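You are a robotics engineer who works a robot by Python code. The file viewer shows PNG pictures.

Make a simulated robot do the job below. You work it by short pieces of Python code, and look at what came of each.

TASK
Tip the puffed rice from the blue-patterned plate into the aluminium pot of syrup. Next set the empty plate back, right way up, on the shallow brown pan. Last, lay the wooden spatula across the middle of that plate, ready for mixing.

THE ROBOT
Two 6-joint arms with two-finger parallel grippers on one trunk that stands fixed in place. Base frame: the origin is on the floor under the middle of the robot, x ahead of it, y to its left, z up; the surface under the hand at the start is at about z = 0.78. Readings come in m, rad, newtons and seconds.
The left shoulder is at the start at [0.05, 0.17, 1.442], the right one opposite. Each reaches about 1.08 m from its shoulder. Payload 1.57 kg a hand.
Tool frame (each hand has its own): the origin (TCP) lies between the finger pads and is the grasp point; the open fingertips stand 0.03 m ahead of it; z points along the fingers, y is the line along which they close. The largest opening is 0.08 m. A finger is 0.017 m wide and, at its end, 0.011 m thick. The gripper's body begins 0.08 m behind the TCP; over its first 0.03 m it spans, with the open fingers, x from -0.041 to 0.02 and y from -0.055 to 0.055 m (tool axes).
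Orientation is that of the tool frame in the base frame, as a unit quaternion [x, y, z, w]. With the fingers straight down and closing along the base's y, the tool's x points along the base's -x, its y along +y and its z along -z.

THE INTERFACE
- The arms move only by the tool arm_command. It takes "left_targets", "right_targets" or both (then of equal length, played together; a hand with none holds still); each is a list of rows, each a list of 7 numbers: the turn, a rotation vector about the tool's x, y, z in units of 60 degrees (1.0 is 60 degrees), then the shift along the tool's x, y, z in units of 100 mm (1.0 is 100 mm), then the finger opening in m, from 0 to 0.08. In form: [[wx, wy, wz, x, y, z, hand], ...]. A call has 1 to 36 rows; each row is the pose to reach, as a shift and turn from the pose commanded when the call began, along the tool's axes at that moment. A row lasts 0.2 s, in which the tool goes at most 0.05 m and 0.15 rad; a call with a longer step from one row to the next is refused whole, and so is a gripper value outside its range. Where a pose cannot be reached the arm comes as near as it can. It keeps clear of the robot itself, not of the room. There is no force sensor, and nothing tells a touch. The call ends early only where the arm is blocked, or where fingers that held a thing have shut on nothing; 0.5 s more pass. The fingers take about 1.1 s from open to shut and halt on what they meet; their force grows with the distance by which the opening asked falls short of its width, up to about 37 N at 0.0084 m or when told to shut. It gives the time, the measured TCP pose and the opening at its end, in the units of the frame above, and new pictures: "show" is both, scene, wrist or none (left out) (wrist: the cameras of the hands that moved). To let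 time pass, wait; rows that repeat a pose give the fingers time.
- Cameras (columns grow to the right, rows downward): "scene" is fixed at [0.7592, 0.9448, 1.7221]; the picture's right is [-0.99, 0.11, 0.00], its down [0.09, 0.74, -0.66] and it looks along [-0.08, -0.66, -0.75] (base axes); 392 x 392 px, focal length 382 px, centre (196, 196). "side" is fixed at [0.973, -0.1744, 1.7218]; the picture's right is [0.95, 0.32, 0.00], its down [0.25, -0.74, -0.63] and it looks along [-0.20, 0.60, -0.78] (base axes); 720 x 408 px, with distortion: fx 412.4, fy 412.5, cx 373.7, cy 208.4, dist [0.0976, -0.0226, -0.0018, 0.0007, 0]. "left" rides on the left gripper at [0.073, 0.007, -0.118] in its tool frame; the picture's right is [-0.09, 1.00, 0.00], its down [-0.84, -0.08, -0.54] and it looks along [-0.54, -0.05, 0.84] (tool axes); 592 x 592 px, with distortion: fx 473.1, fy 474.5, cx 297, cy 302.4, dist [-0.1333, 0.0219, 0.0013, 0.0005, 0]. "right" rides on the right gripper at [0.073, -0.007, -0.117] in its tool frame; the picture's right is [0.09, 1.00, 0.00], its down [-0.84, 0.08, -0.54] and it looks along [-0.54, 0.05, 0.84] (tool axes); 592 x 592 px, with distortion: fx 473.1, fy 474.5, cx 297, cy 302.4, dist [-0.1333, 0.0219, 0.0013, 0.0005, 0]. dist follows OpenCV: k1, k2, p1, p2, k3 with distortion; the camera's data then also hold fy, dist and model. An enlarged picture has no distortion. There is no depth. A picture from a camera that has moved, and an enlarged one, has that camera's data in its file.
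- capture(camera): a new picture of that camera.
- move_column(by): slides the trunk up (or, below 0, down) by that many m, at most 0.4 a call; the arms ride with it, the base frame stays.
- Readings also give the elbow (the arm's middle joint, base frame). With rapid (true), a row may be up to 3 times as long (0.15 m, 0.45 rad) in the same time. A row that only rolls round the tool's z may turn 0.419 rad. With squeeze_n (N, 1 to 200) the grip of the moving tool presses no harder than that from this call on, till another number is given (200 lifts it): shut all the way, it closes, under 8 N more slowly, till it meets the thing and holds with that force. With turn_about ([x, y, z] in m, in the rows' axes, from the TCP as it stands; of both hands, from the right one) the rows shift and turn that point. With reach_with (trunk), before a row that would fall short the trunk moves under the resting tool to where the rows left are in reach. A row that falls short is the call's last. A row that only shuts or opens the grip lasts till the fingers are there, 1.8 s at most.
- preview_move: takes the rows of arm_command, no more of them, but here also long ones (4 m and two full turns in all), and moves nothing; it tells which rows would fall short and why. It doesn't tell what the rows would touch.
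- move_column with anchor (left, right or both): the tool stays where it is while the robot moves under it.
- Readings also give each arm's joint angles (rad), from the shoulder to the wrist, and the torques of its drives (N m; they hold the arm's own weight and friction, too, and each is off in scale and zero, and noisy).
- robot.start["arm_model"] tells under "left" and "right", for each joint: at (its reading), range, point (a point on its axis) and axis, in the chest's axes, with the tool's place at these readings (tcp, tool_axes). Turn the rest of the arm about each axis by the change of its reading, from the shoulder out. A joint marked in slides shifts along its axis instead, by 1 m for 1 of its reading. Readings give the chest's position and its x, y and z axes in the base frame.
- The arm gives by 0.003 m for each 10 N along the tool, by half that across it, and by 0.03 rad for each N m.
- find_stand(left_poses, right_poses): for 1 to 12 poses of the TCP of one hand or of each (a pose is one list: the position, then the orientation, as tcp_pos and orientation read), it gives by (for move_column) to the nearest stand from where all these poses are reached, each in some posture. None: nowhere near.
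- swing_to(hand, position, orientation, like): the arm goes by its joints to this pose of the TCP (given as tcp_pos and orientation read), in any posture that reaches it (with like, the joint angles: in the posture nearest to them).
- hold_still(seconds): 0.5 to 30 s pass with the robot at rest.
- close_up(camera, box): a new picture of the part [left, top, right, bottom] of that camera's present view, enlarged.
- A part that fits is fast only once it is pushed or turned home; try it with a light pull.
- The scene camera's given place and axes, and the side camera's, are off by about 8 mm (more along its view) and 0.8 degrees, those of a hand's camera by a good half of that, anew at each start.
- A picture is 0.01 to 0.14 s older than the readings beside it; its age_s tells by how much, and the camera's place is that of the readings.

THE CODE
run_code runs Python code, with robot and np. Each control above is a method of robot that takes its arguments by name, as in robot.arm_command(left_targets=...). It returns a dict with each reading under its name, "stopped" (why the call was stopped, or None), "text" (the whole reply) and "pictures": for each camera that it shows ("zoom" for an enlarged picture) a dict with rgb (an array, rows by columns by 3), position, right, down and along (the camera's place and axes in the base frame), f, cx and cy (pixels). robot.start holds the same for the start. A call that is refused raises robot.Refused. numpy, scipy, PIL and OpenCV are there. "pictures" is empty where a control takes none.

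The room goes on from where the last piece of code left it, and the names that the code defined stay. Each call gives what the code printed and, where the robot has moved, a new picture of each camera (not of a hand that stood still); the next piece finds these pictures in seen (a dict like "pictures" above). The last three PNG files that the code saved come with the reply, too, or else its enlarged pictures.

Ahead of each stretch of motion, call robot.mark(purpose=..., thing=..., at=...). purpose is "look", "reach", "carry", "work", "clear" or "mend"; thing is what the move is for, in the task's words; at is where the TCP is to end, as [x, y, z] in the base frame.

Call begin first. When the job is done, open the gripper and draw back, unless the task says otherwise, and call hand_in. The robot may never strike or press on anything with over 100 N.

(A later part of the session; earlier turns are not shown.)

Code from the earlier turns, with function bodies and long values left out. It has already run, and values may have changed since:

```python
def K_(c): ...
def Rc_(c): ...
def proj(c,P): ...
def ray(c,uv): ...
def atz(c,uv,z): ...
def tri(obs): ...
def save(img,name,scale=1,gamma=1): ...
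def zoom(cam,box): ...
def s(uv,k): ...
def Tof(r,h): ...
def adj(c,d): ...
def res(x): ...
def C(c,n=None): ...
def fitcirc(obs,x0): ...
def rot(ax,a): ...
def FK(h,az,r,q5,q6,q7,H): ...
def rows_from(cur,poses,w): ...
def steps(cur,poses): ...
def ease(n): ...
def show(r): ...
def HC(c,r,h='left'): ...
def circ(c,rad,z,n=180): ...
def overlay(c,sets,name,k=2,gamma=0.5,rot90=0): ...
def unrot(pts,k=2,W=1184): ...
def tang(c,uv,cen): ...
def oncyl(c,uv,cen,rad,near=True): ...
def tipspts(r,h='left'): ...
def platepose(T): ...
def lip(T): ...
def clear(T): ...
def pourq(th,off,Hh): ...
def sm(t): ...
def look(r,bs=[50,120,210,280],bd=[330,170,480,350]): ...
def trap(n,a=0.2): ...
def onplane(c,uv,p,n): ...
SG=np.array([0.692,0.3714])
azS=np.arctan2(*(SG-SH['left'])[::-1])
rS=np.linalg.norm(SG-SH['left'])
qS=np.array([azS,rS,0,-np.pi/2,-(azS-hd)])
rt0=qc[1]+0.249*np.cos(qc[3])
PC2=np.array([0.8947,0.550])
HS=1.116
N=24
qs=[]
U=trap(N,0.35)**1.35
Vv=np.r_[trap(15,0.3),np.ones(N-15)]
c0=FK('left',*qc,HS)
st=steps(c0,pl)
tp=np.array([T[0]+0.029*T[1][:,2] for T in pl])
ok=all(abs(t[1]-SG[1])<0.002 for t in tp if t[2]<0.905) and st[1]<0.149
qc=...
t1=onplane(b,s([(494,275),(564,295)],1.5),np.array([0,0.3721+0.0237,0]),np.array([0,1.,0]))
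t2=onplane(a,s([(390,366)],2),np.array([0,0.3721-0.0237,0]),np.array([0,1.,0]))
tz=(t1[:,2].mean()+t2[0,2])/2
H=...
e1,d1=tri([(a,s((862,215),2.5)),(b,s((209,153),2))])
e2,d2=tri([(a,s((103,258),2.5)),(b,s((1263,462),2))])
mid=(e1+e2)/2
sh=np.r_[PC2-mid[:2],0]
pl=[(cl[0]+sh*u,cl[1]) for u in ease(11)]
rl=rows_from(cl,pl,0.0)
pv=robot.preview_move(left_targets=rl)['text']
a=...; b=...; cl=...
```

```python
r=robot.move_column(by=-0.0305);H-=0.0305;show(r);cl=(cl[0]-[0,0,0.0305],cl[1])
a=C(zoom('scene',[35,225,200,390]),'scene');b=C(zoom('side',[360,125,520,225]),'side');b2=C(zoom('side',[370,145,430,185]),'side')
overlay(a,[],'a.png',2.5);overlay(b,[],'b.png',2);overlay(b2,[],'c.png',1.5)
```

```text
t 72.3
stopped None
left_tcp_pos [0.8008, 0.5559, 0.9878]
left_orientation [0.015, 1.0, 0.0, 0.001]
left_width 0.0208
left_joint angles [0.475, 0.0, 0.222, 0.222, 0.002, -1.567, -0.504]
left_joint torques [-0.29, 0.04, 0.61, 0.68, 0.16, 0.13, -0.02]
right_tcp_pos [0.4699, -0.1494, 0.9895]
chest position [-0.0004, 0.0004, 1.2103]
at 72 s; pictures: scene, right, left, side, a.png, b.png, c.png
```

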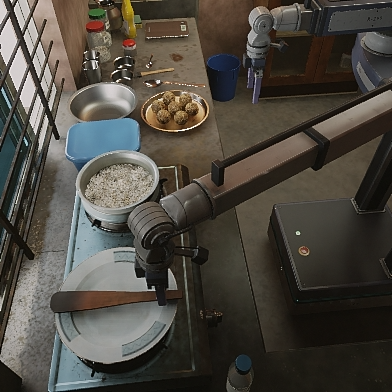

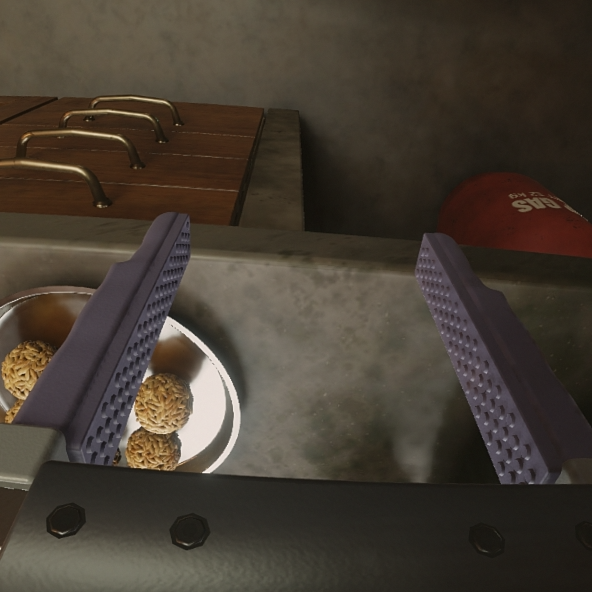

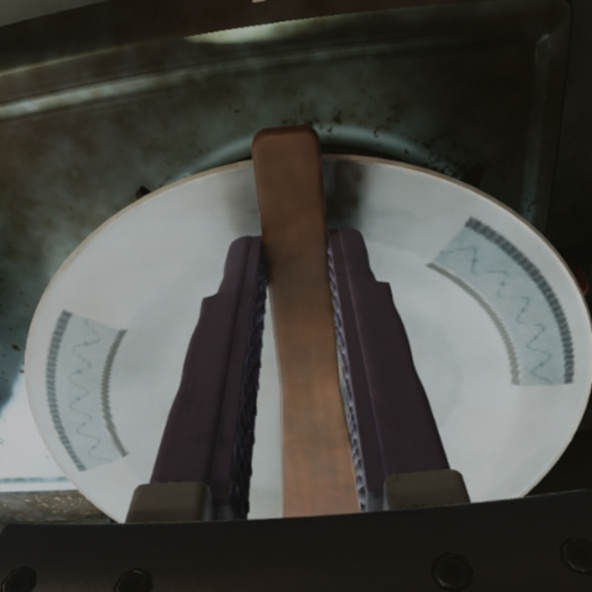

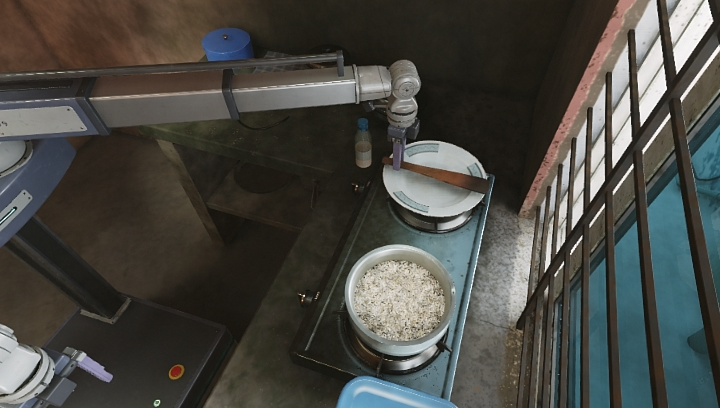

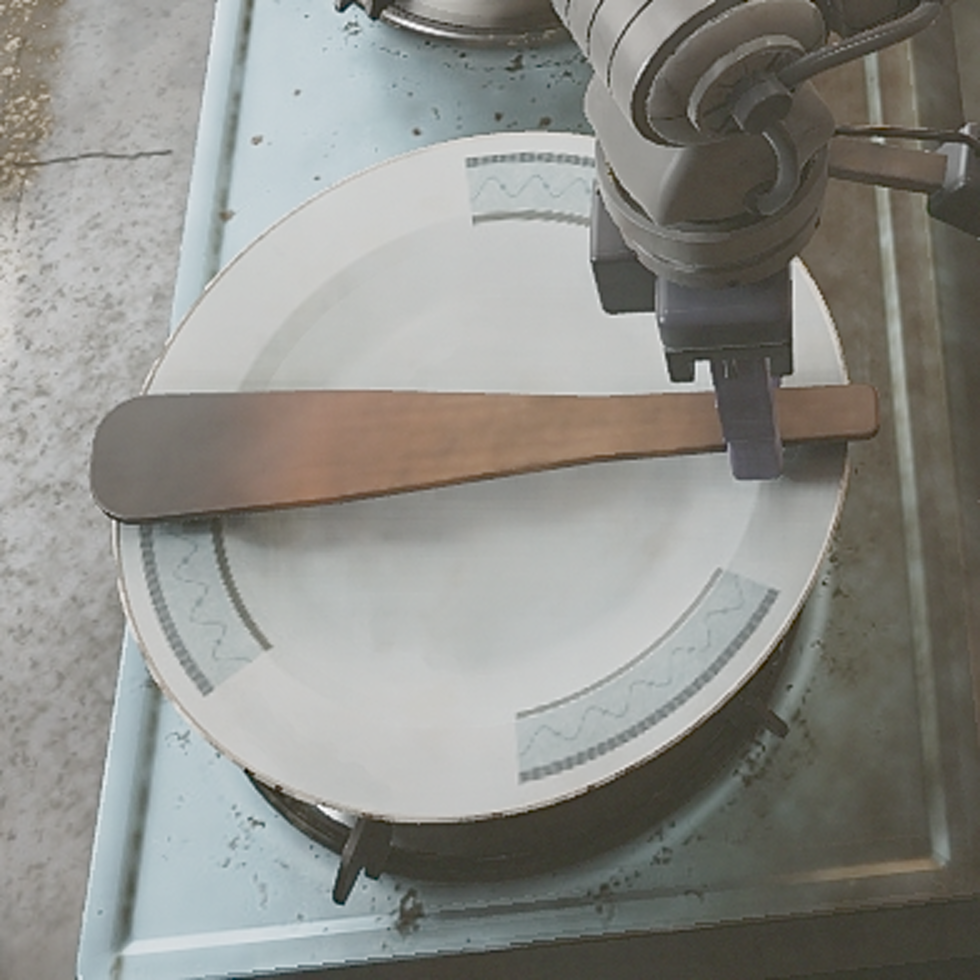

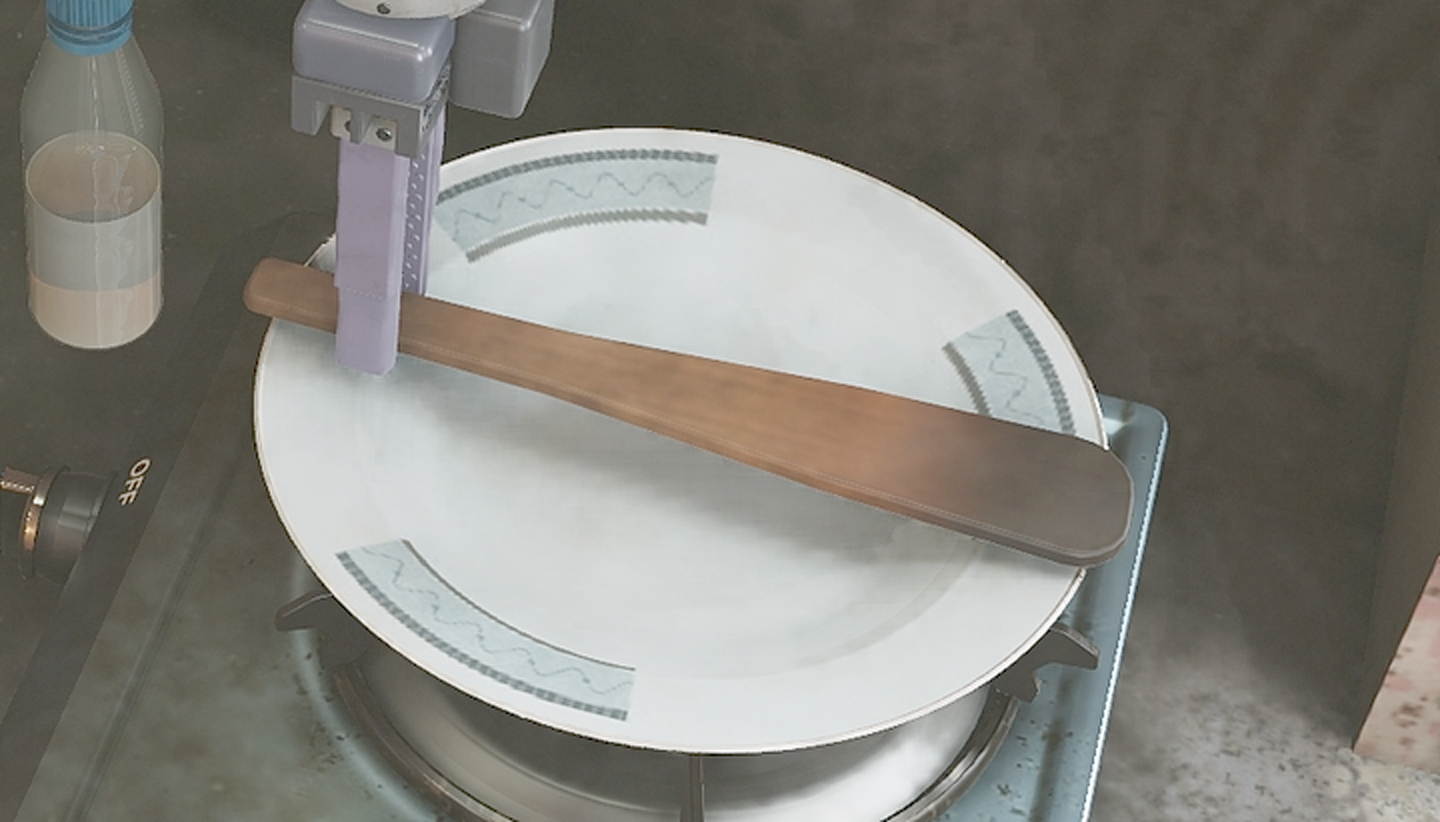

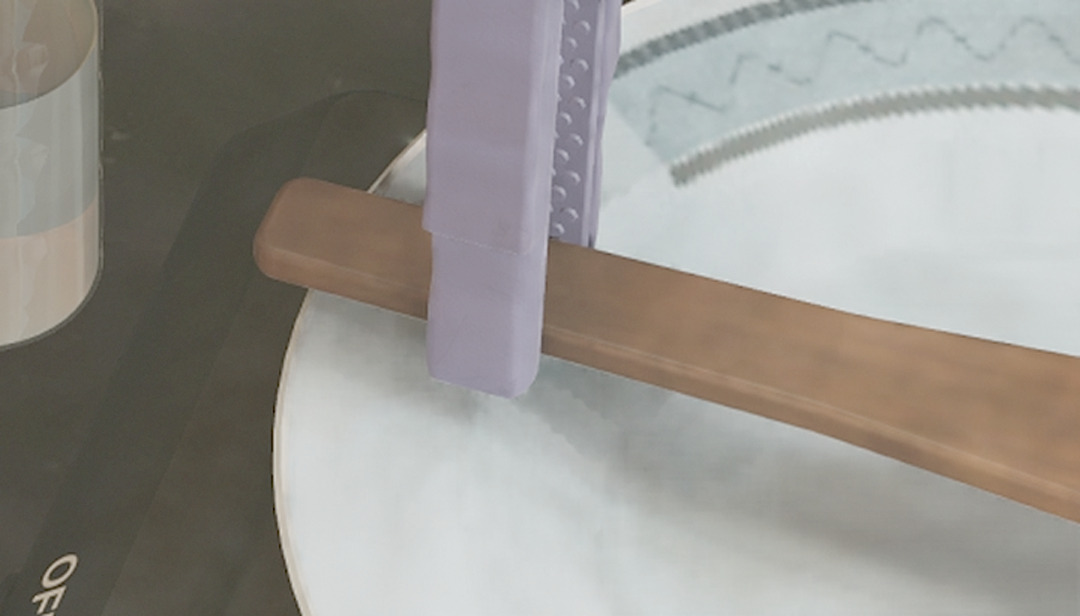

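```python
robot.mark(purpose='clear',thing='wooden spatula',at=[float(v) for v in cl[0]+[0,0,0.12]])
r=robot.arm_command(left_targets=[[0,0,0,0,0,0,0.042]]);show(r)
r=robot.move_column(by=0.12);H+=0.12;show(r);cl=(cl[0]+[0,0,0.12],cl[1])
a=C(zoom('scene',[35,225,200,390]),'scene');b=C(zoom('side',[360,125,520,225]),'side')
overlay(a,[],'a.png',2.5);overlay(b,[],'b.png',2)
```

```text
t 73.5
stopped None
left_tcp_pos [0.8012, 0.5554, 0.9873]
left_orientation [0.015, 1.0, 0.0, 0.001]
left_width 0.0417
left_joint angles [0.473, 0.0, 0.222, 0.222, 0.0, -1.567, -0.503]
left_joint torques [0.0, 0.04, -0.21, -0.25, 0.0, -0.01, 0.0]
right_tcp_pos [0.4701, -0.1493, 0.9893]
chest position [0.0001, 0.0007, 1.2103]
t 75.4
stopped None
left_tcp_pos [0.8023, 0.5547, 1.1089]
left_orientation [0.014, 1.0, 0.0, 0.001]
left_width 0.0417
left_joint angles [0.473, 0.0, 0.222, 0.222, 0.002, -1.567, -0.503]
left_joint torques [0.11, 0.03, 0.18, 0.18, 0.0, -0.02, 0.0]
right_tcp_pos [0.4697, -0.1483, 1.1091]
chest position [0.0016, 0.0013, 1.3302]
at 75 s; pictures: scene, right, left, side, a.png, b.png
```

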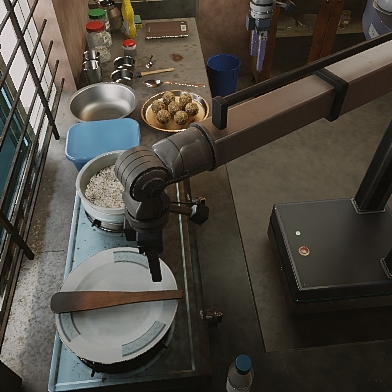

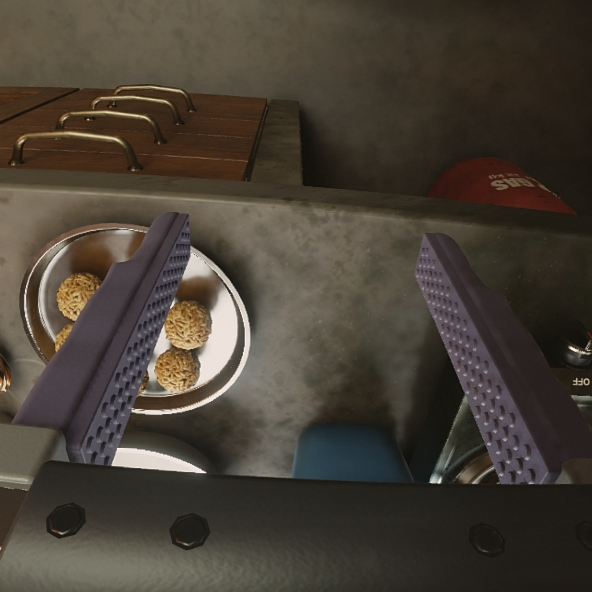

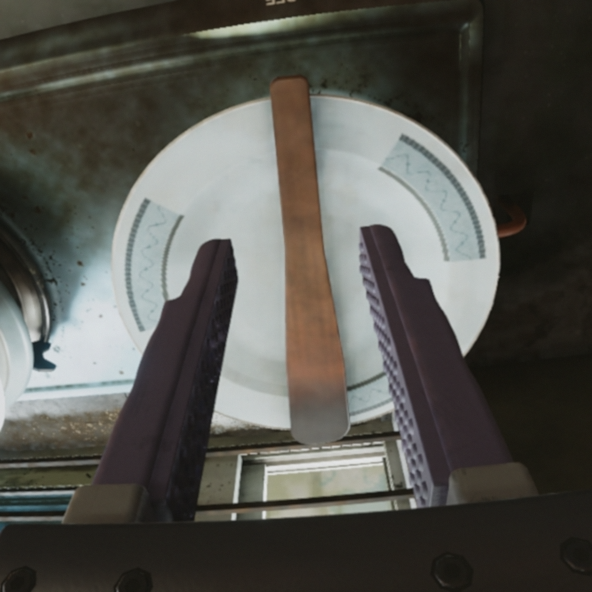

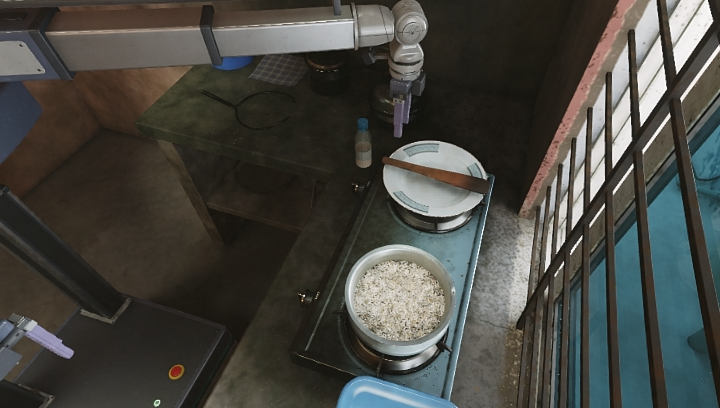

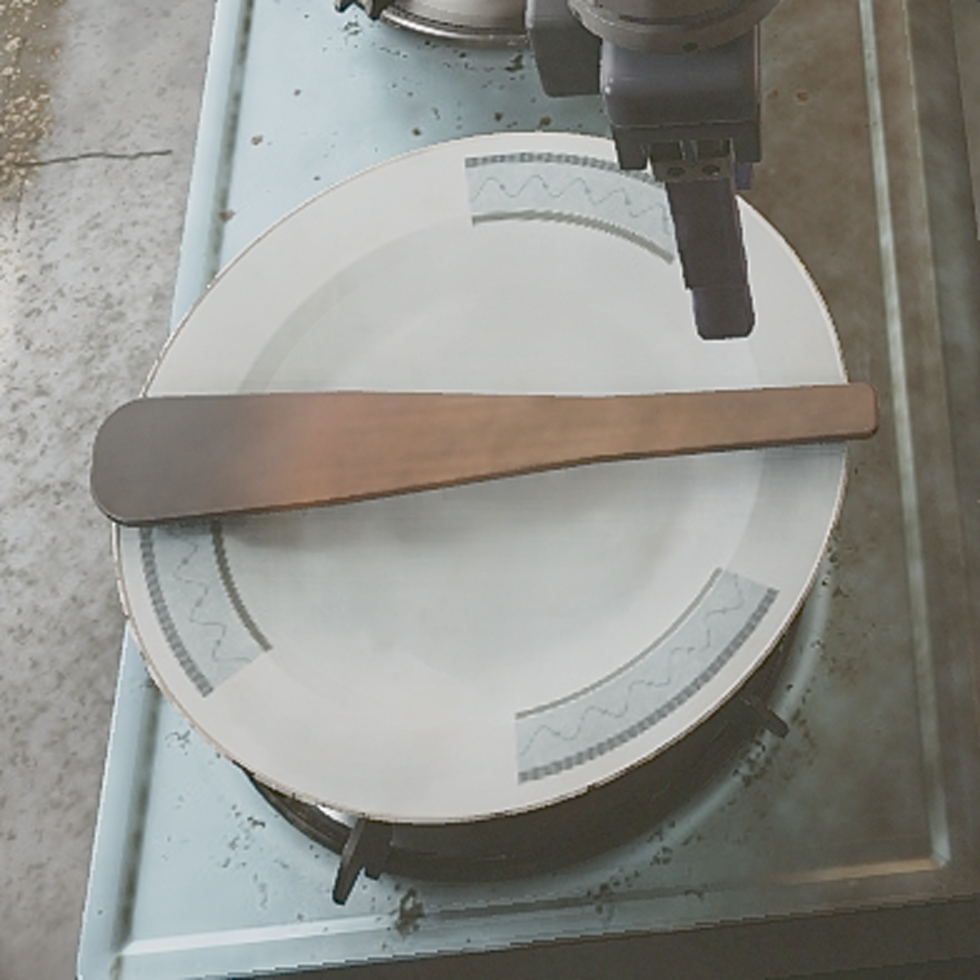

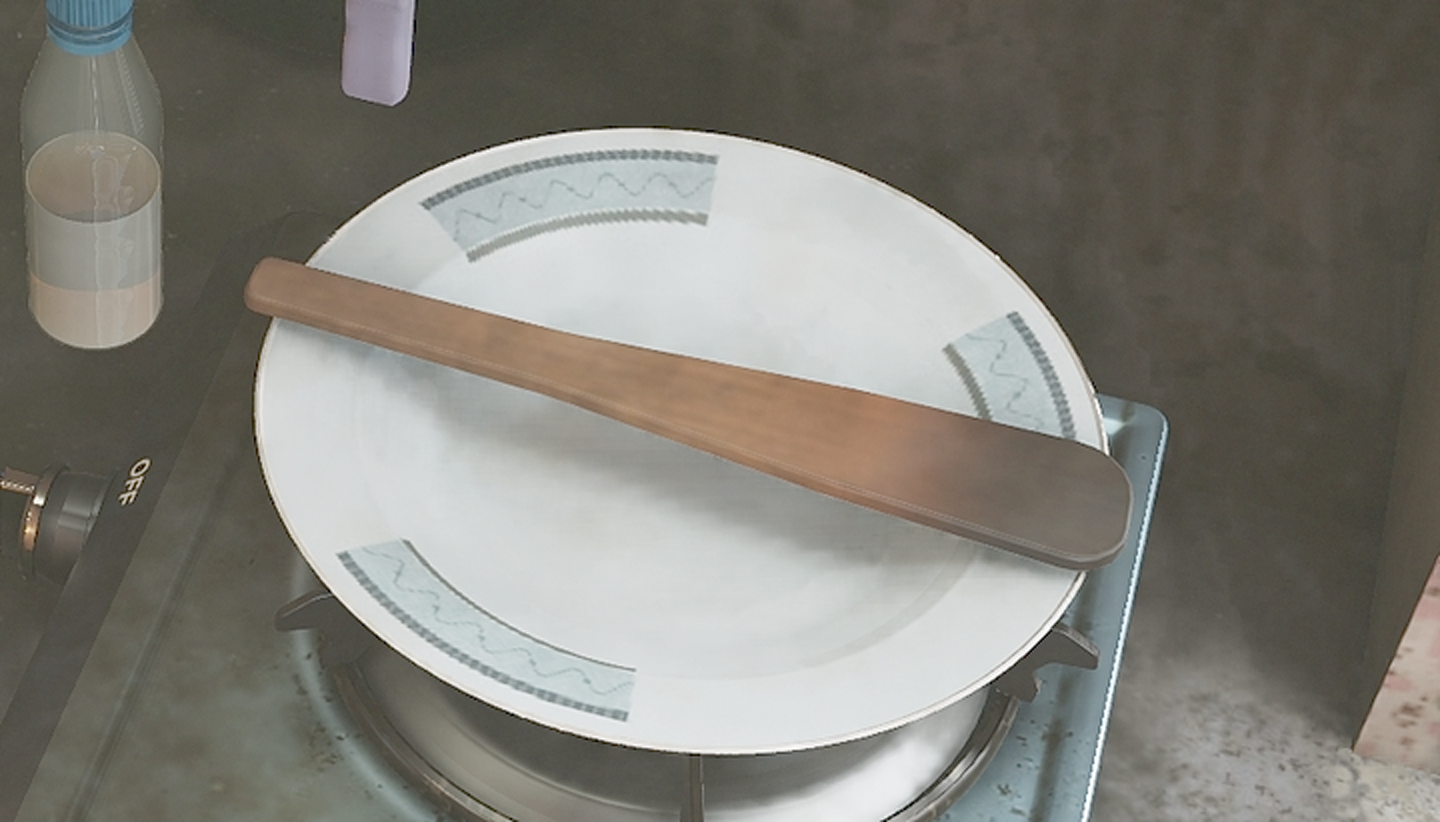

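```python
sh=-0.25*np.array([np.cos(0.473),np.sin(0.473),0]);e=ease(9)
pl=[(cl[0]+sh*u,cl[1]) for u in e]
robot.mark(purpose='clear',thing='wooden spatula',at=[float(v) for v in pl[-1][0]])
r=robot.arm_command(left_targets=rows_from(cl,pl,np.minimum(0.08,0.042+0.038*e)));show(r);cl=pl[-1]
a=C(zoom('scene',[30,120,230,320]),'scene');b=C(zoom('side',[290,205,480,385]),'side')
overlay(a,[],'a.png',2.5,0.6);overlay(b,[],'b.png',2,0.6)
```

```text
t 77.7
stopped None
left_tcp_pos [0.5798, 0.4408, 1.1087]
left_orientation [0.014, 1.0, 0.002, 0.0]
left_width 0.0784
left_joint angles [0.471, 0.0, 0.096, 0.096, -0.003, -1.567, -0.501]
left_joint torques [-0.14, 0.04, 0.14, 0.14, 0.02, -0.1, -0.02]
right_tcp_pos [0.4693, -0.1485, 1.1088]
chest position [-0.0007, 0.0006, 1.3293]
at 78 s; pictures: scene, left, side, a.png, b.png
```

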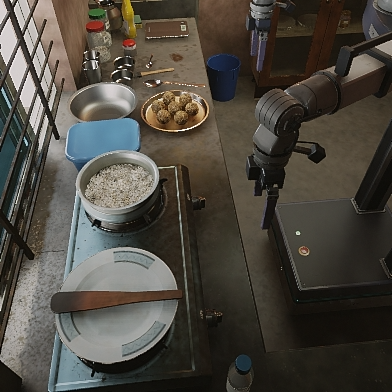

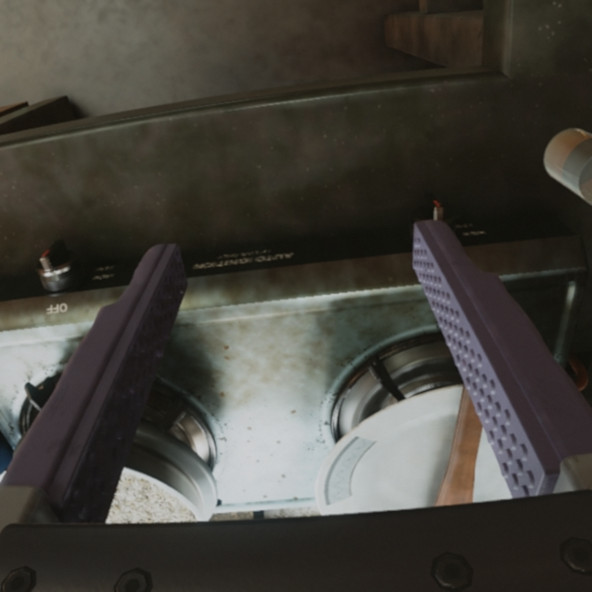

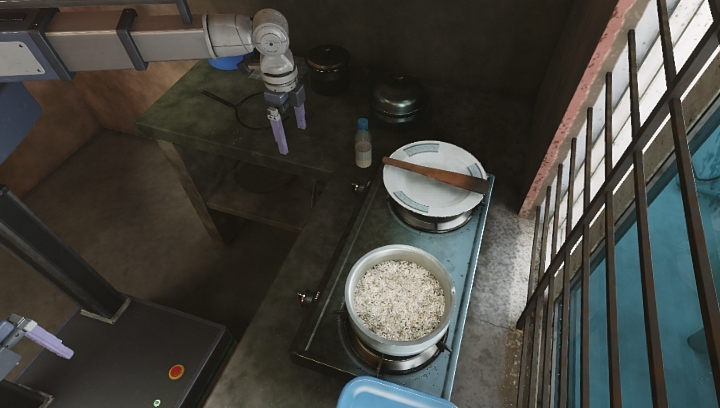

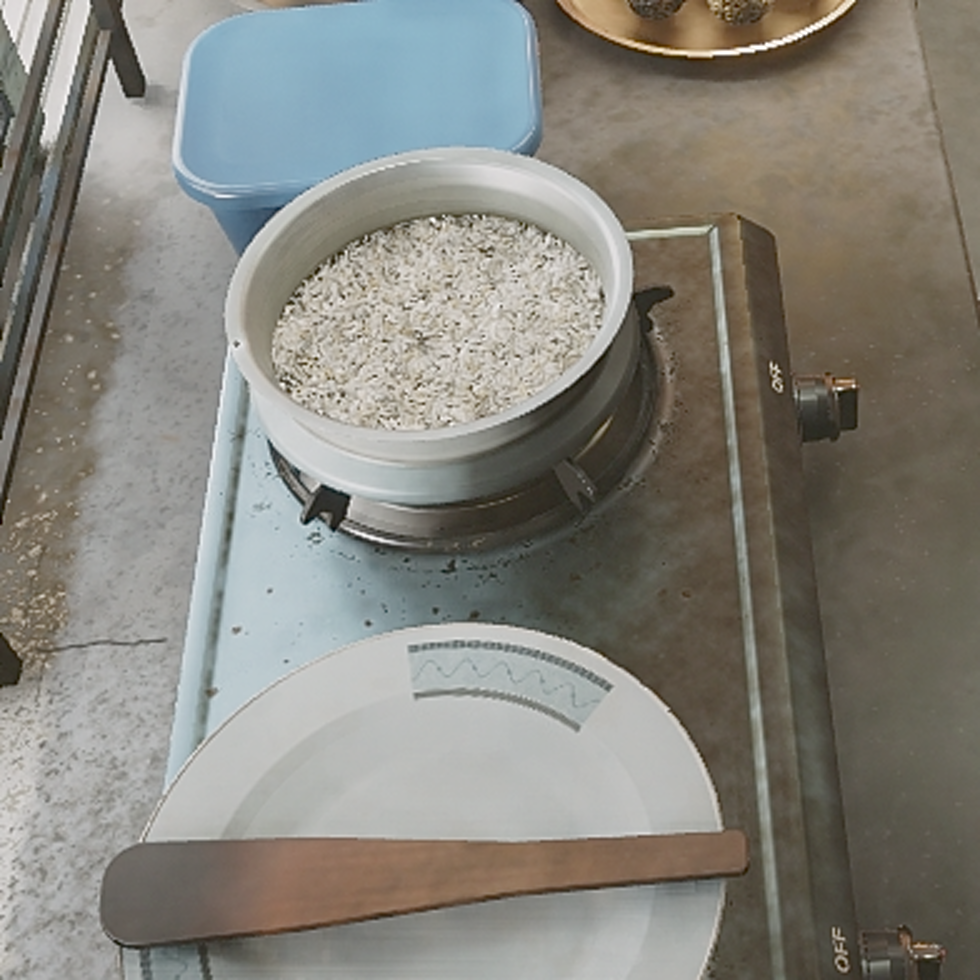

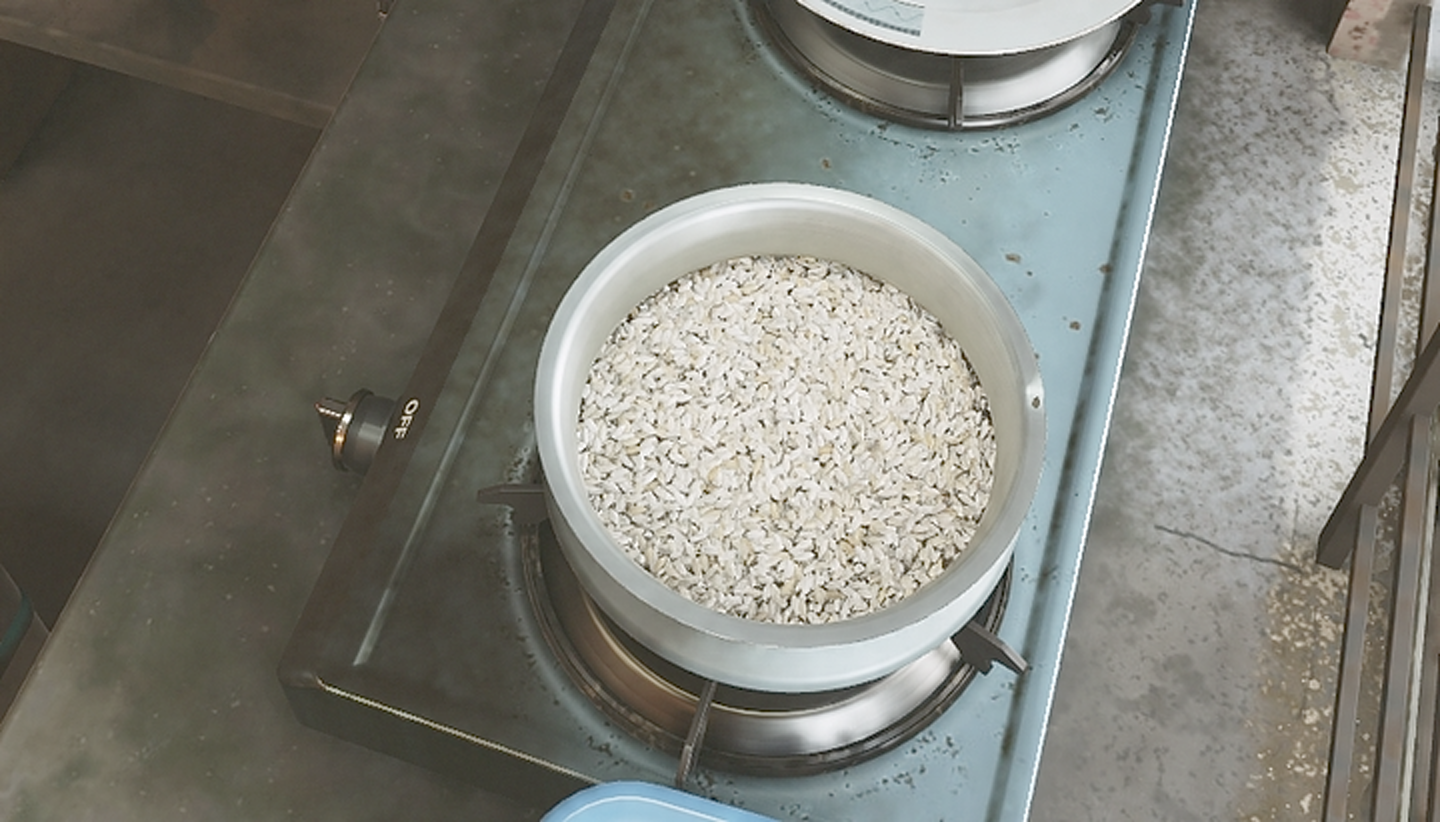

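Request:
hand_in()

```text
Handed in.
```

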